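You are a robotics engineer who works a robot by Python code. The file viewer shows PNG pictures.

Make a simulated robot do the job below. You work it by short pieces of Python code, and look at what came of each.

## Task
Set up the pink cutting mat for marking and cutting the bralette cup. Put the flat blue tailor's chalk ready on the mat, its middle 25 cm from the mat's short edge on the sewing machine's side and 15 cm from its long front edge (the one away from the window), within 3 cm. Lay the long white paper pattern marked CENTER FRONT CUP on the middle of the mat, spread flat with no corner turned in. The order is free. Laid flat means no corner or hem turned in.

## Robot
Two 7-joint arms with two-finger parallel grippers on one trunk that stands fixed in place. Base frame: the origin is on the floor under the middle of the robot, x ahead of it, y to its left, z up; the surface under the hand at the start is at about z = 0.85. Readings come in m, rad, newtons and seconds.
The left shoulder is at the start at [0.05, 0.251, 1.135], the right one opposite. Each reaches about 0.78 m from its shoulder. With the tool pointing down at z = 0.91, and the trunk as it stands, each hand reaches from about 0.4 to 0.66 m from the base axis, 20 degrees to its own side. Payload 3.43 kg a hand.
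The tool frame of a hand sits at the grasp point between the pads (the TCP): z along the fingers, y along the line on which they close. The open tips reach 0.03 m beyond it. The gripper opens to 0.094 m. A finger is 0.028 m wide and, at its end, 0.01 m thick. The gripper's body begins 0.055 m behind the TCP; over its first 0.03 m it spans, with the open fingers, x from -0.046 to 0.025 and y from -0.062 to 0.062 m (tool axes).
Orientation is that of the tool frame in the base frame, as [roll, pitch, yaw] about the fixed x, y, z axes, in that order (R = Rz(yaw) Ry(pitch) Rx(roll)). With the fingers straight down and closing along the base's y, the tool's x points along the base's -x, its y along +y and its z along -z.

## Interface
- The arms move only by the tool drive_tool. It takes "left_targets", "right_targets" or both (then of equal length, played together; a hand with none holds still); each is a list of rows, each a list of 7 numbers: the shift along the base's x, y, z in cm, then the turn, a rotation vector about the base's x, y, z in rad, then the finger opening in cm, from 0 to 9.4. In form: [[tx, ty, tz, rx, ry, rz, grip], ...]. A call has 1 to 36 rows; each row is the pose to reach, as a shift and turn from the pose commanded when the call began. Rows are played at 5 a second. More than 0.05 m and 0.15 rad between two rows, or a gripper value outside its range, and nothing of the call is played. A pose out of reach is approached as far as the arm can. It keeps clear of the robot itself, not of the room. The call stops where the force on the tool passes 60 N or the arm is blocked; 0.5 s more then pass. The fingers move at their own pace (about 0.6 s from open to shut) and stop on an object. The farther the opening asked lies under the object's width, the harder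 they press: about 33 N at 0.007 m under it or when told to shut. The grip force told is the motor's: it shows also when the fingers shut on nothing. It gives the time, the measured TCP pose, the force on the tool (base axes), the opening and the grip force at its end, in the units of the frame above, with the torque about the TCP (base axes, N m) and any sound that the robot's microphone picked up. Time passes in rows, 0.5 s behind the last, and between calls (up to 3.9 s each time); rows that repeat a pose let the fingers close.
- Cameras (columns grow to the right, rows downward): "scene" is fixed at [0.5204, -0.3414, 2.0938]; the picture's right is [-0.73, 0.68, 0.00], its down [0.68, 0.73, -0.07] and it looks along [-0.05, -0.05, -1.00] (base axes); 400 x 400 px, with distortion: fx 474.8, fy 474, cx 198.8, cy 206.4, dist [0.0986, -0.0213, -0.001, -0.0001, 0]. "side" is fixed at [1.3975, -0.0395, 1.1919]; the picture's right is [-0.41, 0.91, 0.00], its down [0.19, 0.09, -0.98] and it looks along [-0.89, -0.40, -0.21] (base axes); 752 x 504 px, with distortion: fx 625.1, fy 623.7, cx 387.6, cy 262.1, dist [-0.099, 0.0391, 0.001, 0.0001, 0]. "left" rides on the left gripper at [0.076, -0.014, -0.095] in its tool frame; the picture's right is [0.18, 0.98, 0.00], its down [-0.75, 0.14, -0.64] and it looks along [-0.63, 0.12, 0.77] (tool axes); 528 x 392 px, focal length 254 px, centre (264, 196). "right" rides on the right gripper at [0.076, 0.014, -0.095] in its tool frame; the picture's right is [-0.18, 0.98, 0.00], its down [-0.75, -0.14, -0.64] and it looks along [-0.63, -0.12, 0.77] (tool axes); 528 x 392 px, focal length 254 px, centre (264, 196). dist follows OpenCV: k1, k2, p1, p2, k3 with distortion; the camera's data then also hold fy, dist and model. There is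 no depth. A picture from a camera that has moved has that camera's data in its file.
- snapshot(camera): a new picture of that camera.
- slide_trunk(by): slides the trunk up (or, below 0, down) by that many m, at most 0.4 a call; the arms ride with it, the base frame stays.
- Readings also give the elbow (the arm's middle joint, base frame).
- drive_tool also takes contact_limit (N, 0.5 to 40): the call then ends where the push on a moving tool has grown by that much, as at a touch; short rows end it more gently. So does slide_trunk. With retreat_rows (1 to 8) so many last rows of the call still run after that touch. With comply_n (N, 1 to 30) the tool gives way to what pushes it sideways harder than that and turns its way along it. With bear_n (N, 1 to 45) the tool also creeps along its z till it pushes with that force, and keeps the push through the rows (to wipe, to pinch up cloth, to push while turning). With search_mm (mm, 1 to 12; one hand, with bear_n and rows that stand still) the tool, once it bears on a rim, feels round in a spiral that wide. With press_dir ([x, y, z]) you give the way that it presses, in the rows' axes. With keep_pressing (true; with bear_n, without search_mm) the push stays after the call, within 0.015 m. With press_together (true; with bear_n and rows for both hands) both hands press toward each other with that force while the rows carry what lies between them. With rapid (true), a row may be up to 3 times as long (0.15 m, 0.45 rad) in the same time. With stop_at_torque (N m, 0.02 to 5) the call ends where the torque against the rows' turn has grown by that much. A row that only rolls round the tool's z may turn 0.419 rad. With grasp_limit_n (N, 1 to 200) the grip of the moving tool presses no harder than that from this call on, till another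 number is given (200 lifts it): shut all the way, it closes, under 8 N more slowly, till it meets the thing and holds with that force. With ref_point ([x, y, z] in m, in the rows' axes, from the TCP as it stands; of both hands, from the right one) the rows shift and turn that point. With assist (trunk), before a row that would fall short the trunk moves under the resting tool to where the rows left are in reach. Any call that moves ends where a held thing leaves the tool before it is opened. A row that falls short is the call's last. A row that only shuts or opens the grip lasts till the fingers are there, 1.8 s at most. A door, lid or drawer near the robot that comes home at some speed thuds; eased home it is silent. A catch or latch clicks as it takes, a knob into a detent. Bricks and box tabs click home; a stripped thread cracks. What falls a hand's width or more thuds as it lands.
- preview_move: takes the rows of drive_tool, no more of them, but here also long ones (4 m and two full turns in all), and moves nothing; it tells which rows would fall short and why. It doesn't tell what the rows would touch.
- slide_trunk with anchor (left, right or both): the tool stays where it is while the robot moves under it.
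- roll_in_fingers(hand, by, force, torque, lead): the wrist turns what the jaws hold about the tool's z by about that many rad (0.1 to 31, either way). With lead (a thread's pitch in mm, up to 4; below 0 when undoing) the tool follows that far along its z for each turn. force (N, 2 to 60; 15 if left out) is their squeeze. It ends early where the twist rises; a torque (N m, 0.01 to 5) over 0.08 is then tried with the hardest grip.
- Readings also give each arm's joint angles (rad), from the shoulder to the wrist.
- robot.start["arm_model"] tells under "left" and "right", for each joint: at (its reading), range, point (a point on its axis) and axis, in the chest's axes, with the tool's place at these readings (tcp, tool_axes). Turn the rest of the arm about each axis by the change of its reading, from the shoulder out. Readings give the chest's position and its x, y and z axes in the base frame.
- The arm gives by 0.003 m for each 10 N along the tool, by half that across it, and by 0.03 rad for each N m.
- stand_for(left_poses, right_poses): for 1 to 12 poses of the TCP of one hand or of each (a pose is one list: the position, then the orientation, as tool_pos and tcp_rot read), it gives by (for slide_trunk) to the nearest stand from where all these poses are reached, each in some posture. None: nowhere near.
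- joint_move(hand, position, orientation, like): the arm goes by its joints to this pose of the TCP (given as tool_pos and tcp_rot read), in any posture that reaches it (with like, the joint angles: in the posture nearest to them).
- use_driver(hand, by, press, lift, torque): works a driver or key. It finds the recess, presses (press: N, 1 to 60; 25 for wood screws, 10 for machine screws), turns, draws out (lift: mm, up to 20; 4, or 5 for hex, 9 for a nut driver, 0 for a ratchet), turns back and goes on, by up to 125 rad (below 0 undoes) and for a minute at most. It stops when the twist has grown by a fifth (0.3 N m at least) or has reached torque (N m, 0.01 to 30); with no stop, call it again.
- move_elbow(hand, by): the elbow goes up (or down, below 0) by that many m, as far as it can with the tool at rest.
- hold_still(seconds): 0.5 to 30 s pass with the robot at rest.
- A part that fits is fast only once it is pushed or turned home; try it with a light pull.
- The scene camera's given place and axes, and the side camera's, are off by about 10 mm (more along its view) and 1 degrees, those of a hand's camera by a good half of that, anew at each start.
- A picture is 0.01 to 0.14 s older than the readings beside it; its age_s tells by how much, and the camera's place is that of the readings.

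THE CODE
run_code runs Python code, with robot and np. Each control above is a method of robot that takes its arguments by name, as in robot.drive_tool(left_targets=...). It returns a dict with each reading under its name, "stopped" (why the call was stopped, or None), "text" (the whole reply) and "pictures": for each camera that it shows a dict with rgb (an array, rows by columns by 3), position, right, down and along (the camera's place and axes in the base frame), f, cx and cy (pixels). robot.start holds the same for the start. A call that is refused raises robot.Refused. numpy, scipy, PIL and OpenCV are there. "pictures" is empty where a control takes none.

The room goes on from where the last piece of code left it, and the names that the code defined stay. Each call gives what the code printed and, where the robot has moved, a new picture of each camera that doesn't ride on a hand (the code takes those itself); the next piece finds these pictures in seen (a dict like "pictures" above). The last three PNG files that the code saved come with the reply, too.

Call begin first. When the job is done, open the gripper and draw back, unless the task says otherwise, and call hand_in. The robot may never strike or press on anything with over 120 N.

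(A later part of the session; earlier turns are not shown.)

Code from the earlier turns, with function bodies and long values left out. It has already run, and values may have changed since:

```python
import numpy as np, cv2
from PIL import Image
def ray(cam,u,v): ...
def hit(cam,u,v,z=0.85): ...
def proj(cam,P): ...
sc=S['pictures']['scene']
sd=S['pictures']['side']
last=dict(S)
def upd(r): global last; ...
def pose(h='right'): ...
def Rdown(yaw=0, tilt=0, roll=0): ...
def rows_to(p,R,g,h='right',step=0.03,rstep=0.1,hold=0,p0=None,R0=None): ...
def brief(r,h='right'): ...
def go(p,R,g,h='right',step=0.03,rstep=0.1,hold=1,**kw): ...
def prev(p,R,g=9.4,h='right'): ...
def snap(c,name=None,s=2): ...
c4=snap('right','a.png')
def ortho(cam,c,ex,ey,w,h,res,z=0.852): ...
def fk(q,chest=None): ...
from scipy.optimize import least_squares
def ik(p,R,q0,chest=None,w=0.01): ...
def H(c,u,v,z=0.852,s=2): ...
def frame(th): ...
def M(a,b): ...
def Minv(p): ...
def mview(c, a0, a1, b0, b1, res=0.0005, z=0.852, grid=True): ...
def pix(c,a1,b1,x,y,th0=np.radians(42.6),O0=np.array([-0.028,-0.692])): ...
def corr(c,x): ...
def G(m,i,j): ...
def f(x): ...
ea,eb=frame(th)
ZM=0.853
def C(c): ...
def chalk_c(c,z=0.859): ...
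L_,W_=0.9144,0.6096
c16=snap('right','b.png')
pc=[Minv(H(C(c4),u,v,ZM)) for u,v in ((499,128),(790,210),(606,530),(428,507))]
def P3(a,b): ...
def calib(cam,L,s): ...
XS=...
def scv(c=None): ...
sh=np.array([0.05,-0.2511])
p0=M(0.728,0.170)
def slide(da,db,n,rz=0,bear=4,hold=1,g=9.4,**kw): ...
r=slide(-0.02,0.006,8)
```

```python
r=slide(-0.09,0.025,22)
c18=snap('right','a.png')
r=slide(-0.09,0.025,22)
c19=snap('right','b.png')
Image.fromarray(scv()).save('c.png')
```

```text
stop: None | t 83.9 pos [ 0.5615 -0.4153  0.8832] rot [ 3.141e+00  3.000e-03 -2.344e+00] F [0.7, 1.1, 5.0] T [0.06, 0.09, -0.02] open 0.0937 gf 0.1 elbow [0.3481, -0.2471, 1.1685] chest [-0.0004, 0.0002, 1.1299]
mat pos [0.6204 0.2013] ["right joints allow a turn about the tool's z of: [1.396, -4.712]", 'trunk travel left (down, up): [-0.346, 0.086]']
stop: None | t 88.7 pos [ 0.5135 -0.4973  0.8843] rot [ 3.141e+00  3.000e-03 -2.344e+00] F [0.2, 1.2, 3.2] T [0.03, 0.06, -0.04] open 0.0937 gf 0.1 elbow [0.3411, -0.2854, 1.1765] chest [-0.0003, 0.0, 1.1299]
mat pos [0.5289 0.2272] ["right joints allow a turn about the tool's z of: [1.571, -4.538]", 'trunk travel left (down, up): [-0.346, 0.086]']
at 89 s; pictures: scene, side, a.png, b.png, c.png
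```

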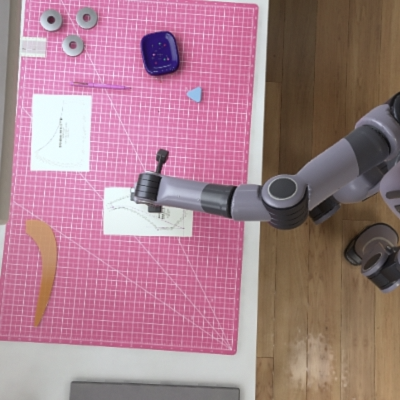

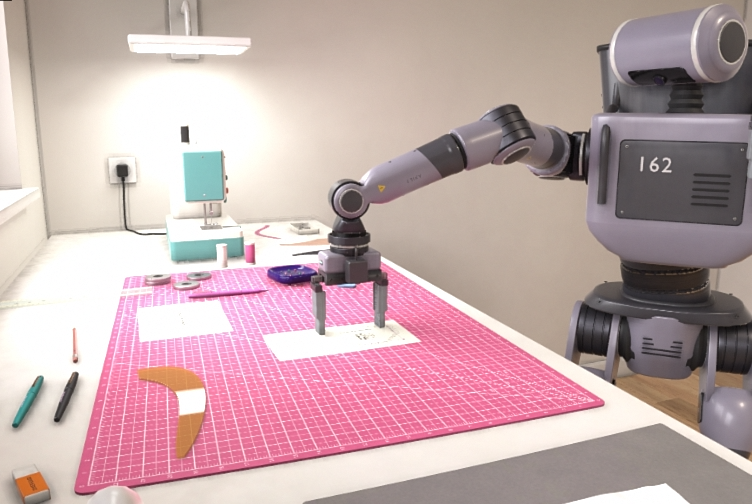

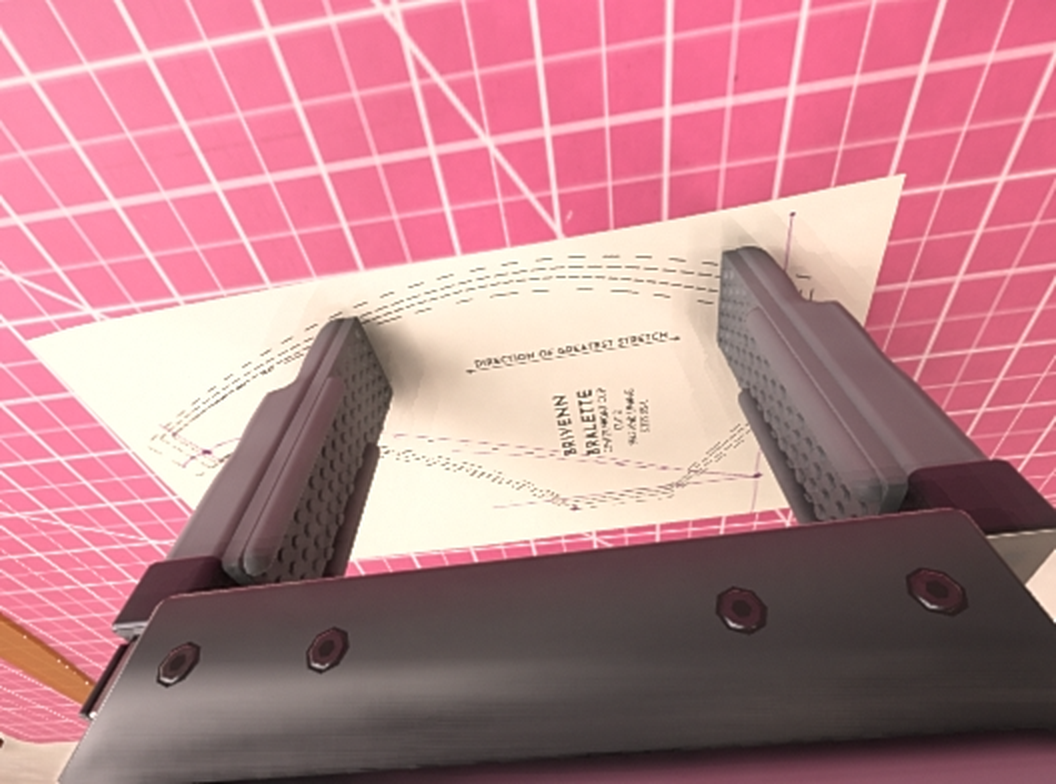

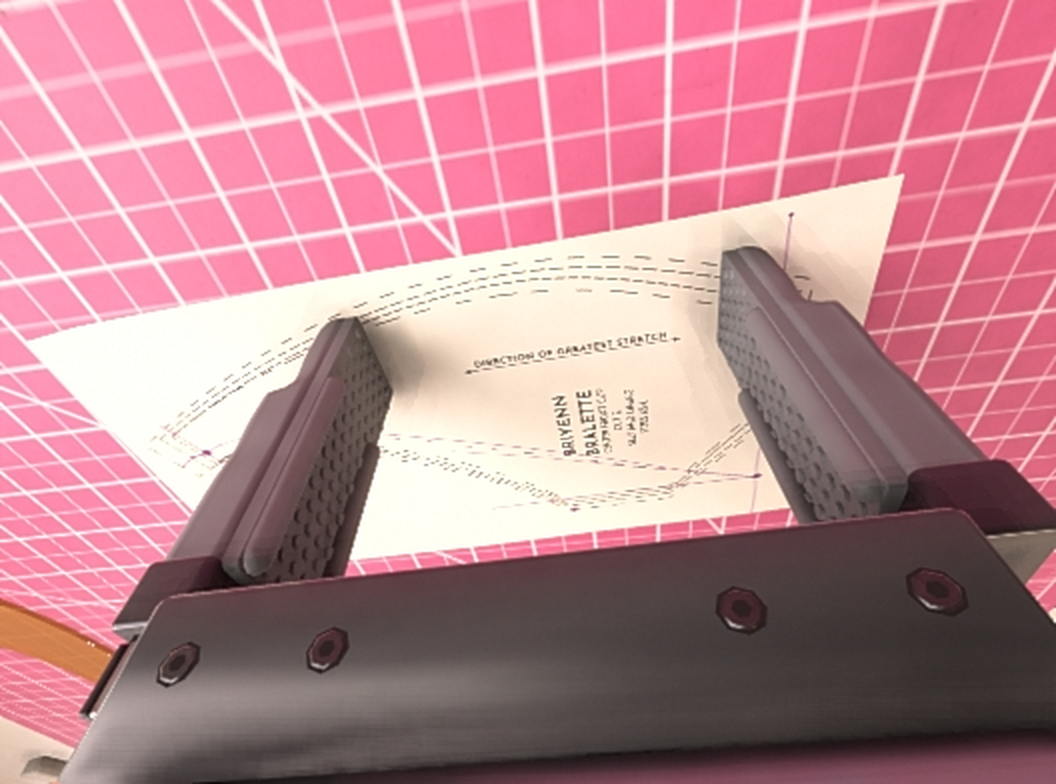

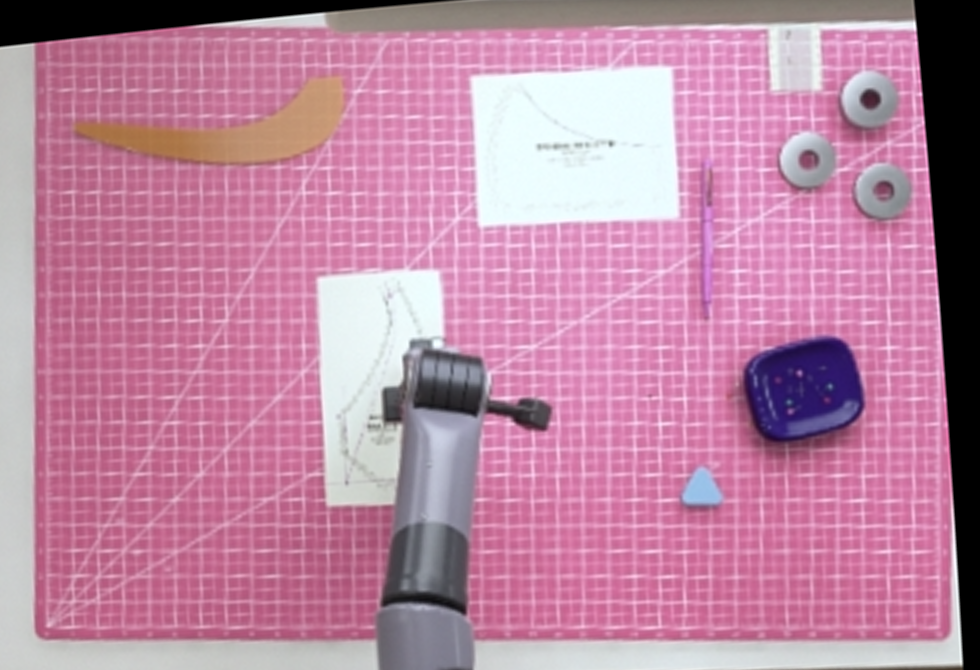

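```python
cur=Minv(last['right_tool_pos'])
r=slide(0.4185-cur[0],0.258-cur[1],28,rz=-0.04)
c20=snap('right','a.png')
im=scv()
cv2.drawMarker(im,(int((0.95-L_/2)*1000),int((0.64-W_/2)*1000)),(0,0,0),cv2.MARKER_CROSS,20,1)
Image.fromarray(im).save('c.png')
Image.fromarray(mview(C(c20),0.3,0.6,0.12,0.5,res=0.0004,z=ZM)).save('b.png')
```

```text
stop: None | t 94.7 pos [ 0.4559 -0.5969  0.8826] rot [-3.14   0.004 -2.381] F [0.6, 0.4, 4.3] T [0.04, 0.01, 0.04] open 0.0937 gf 0.2 elbow [0.3281, -0.3549, 1.1682] chest [-0.0003, 0.0001, 1.1299]
mat pos [0.4184 0.2591] ["right joints allow a turn about the tool's z of: [1.745, -4.363]", 'trunk travel left (down, up): [-0.346, 0.086]']
at 95 s; pictures: scene, side, a.png, c.png, b.png
```

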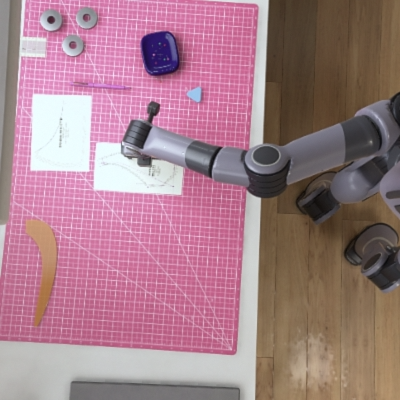

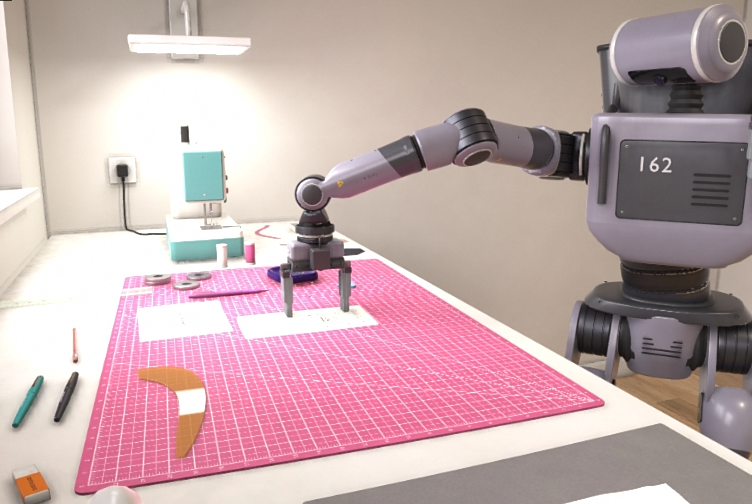

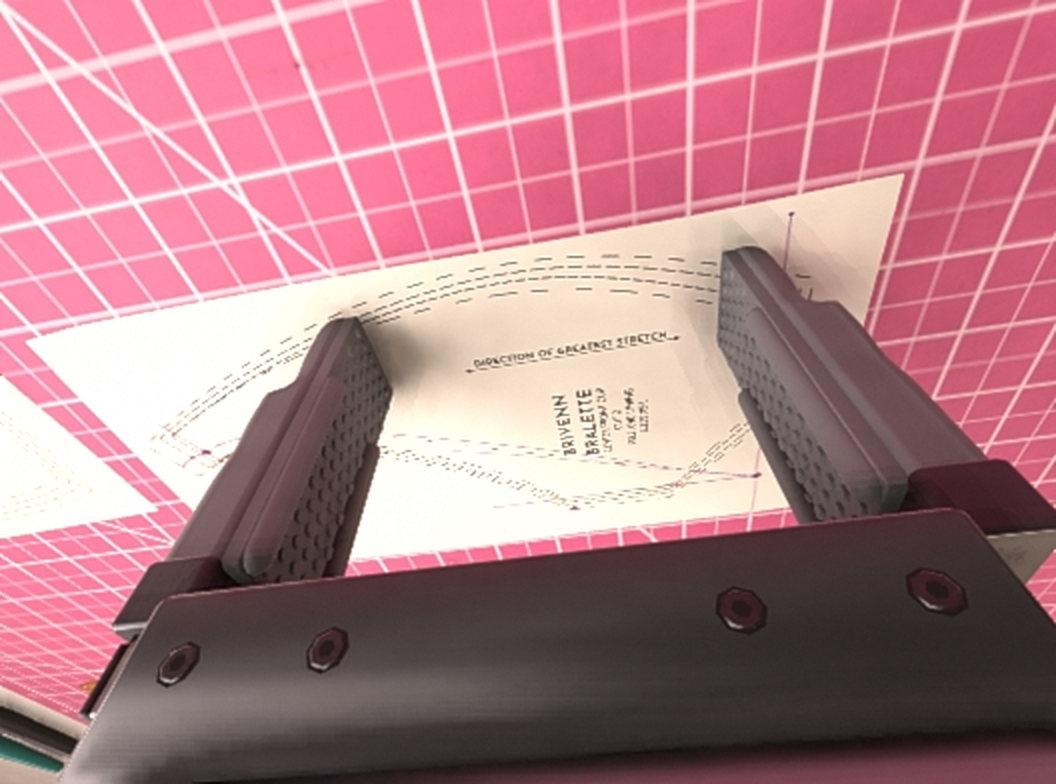

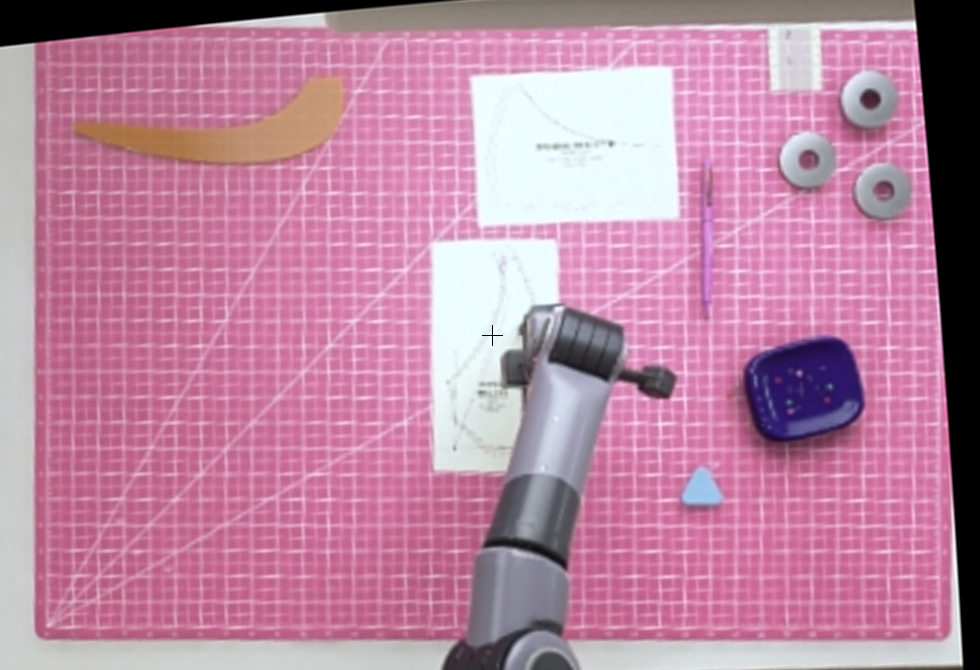

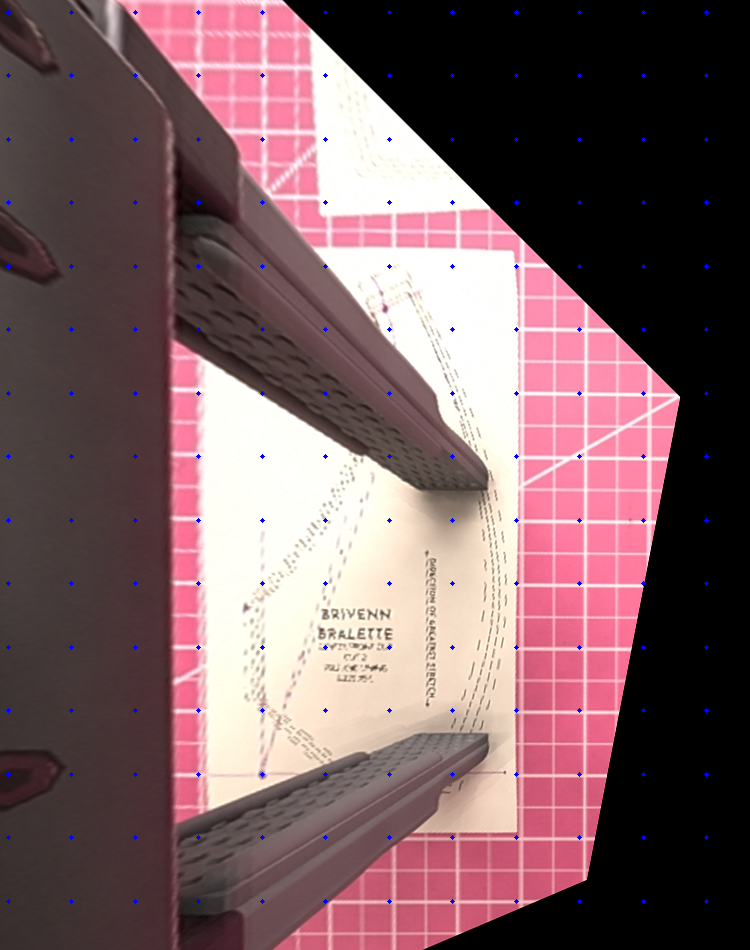

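```python
r=slide(0.001,0.007,6,hold=2)
rows=[[0,0,z,0,0,0,9.4] for z in (0.1,0.2,0.4,0.7,1.2,2,3,3,3)]
r=upd(robot.drive_tool(right_targets=rows));brief(r)
snap('right','a.png')
go([*M(0.41,0.27),1.0],Rdown(44,0),9.4,step=0.02,hold=2)
c21=snap('right')
Image.fromarray(mview(C(c21),0.25,0.65,0.1,0.5,res=0.0004,z=ZM)).save('b.png')
```

```text
stop: None | t 96.5 pos [ 0.4596 -0.6     0.884 ] rot [-3.141e+00  2.000e-03 -2.380e+00] F [-0.4, 0.3, 3.7] T [0.0, 0.08, 0.0] open 0.0938 gf 0.0 elbow [0.3238, -0.3604, 1.1658] chest [-0.0004, 0.0001, 1.1298]
mat pos [0.4189 0.2639] ["right joints allow a turn about the tool's z of: [1.745, -4.363]", 'trunk travel left (down, up): [-0.346, 0.086]']
stop: None | t 98.4 pos [ 0.4596 -0.6006  0.9125] rot [-3.141  0.004 -2.38 ] F [0.6, -0.3, 0.3] T [-0.02, 0.0, 0.02] open 0.0938 gf 0.1 elbow [0.3231, -0.3583, 1.1814] chest [-0.0001, -0.0002, 1.1299]
stop: None | t 99.9 pos [ 0.4568 -0.6131  1.    ] rot [ 3.141e+00  3.000e-03 -2.378e+00] F [0.4, 0.0, -0.1] T [0.0, -0.03, -0.01] open 0.0938 gf 0.1 elbow [0.3137, -0.3612, 1.2182] chest [0.0005, 0.0003, 1.1299]
at 100 s; pictures: scene, side, a.png, b.png
```

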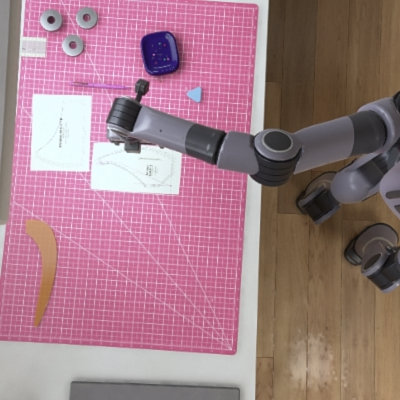

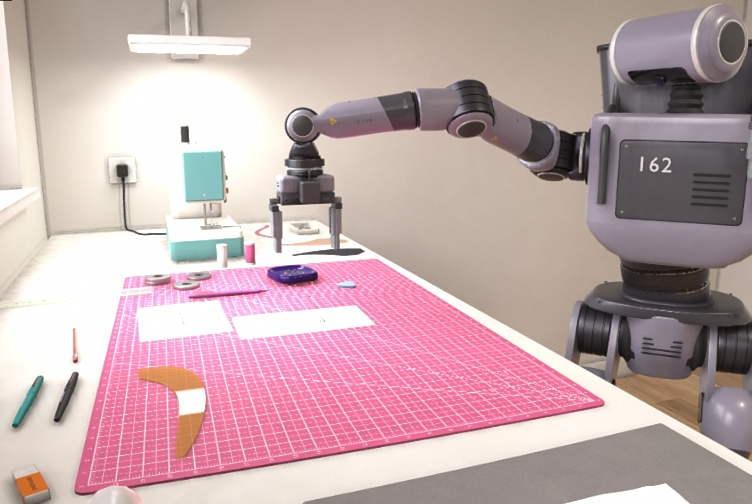

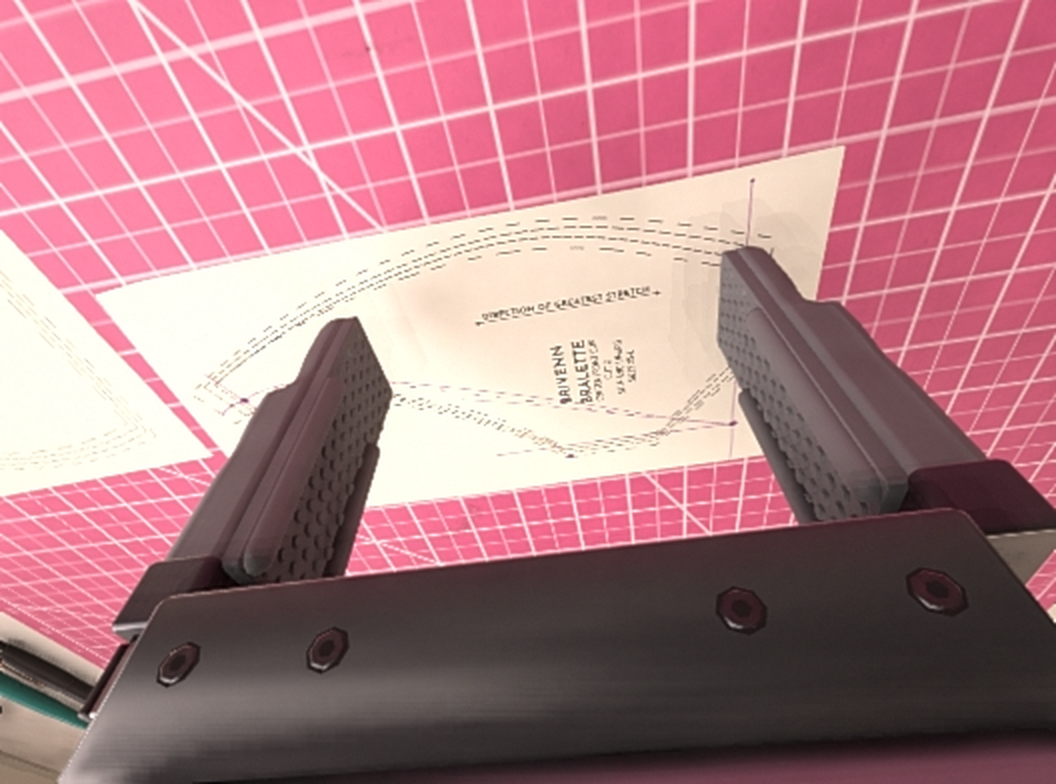

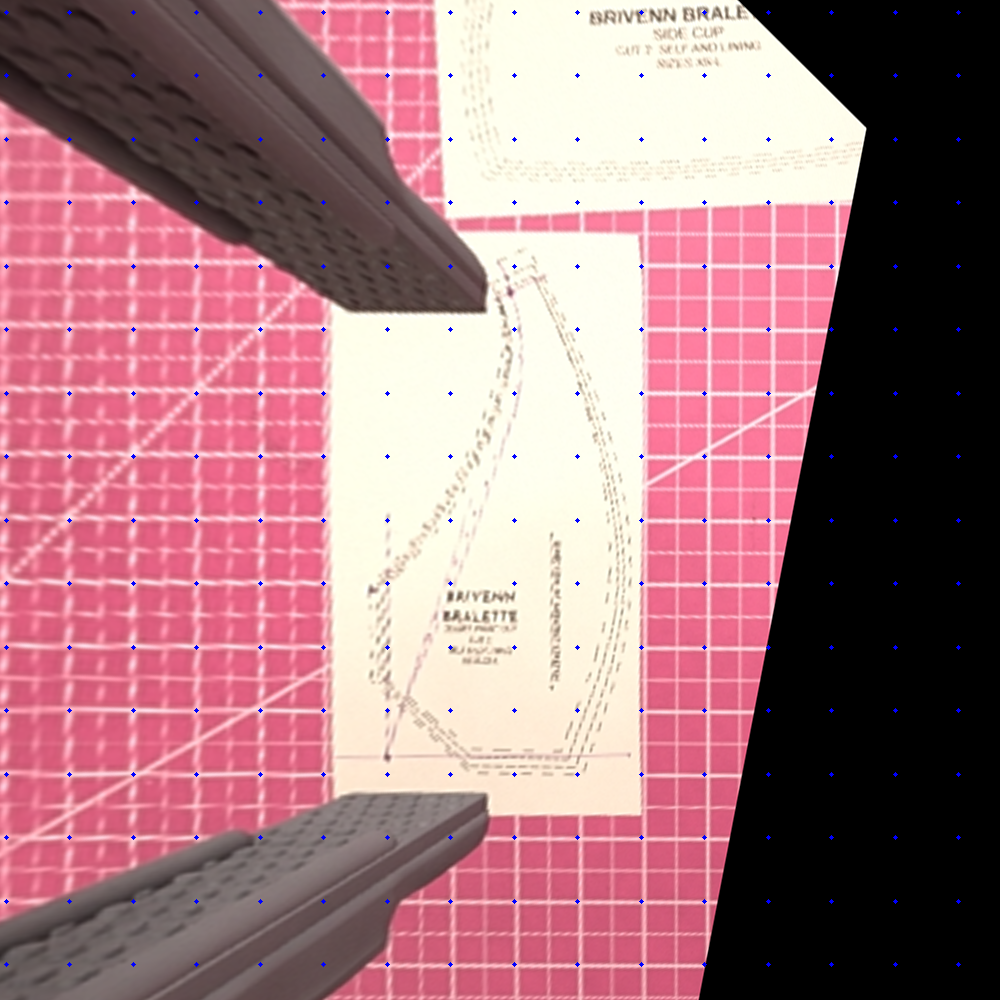

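```python
go([0.22,-0.47,1.10],Rdown(30,0),9.4,step=0.025,hold=2)
r=upd(robot.hold_still(seconds=2))
cs=robot.snapshot(camera='scene')['pictures']['scene'];cd=robot.snapshot(camera='side')['pictures']['side']
im=scv(cs)
for a,b in ((L_/2,W_/2),(0.25,0.15)):
    cv2.drawMarker(im,(int((0.95-a)*1000),int((0.64-b)*1000)),(0,0,0),cv2.MARKER_CROSS,20,1)
Image.fromarray(im).save('a.png')
Image.fromarray(cd['rgb'][250:380,110:420]).resize((1240,520),Image.LANCZOS).save('b.png')
Image.fromarray(np.hstack([cv2.absdiff(cs['rgb'],sc['rgb'])[:400],cv2.absdiff(cd['rgb'],sd['rgb'])[104:]])).save('c.png')
```

```text
stop: None | t 102.8 pos [ 0.2219 -0.4683  1.0989] rot [-3.140e+00 -3.000e-03 -2.618e+00] F [0.1, 0.7, -0.3] T [-0.02, -0.01, 0.05] open 0.0938 gf 0.1 elbow [0.2454, -0.1855, 1.3404] chest [0.0005, 0.0002, 1.1298]
at 105 s; pictures: scene, side, a.png, b.png, c.png
```

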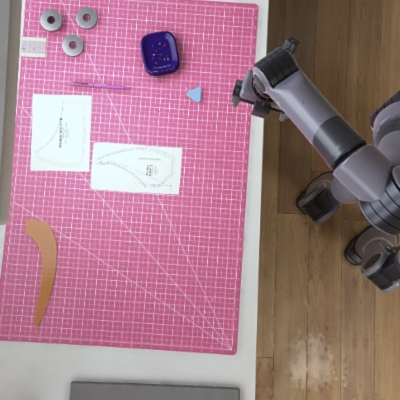

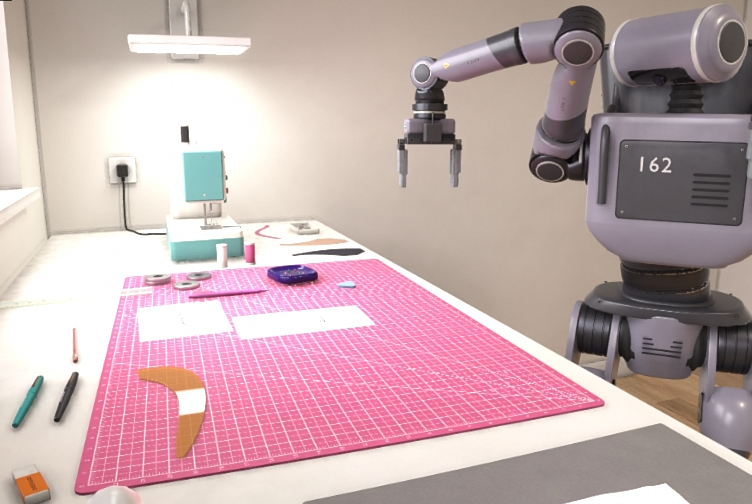

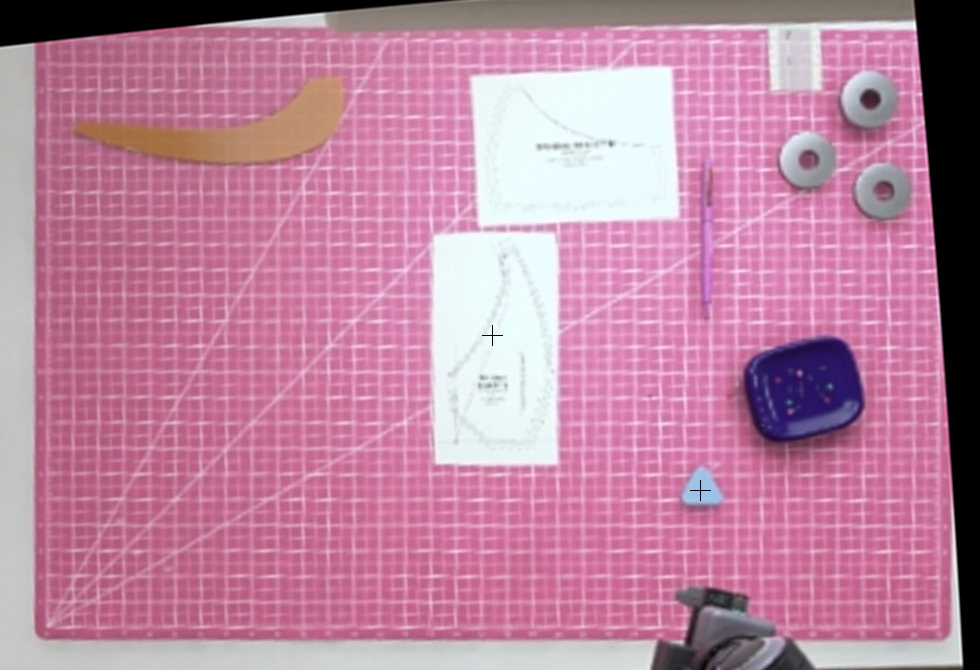

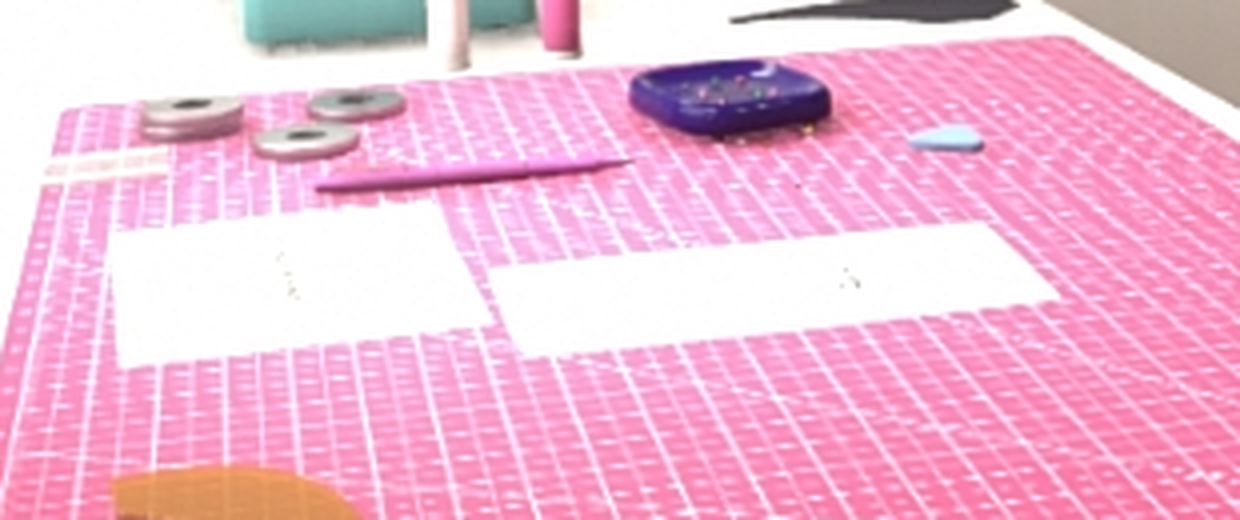

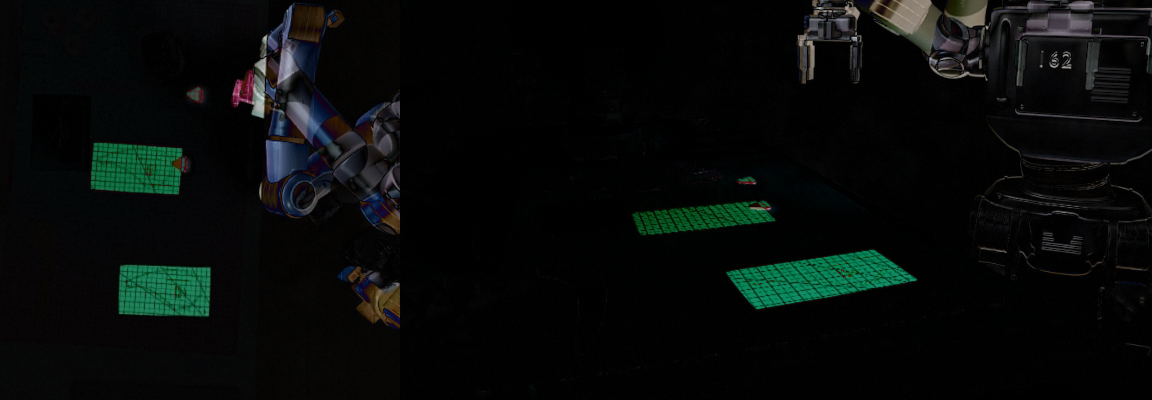

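Request:
hand_in()

```text
Handed in.
```

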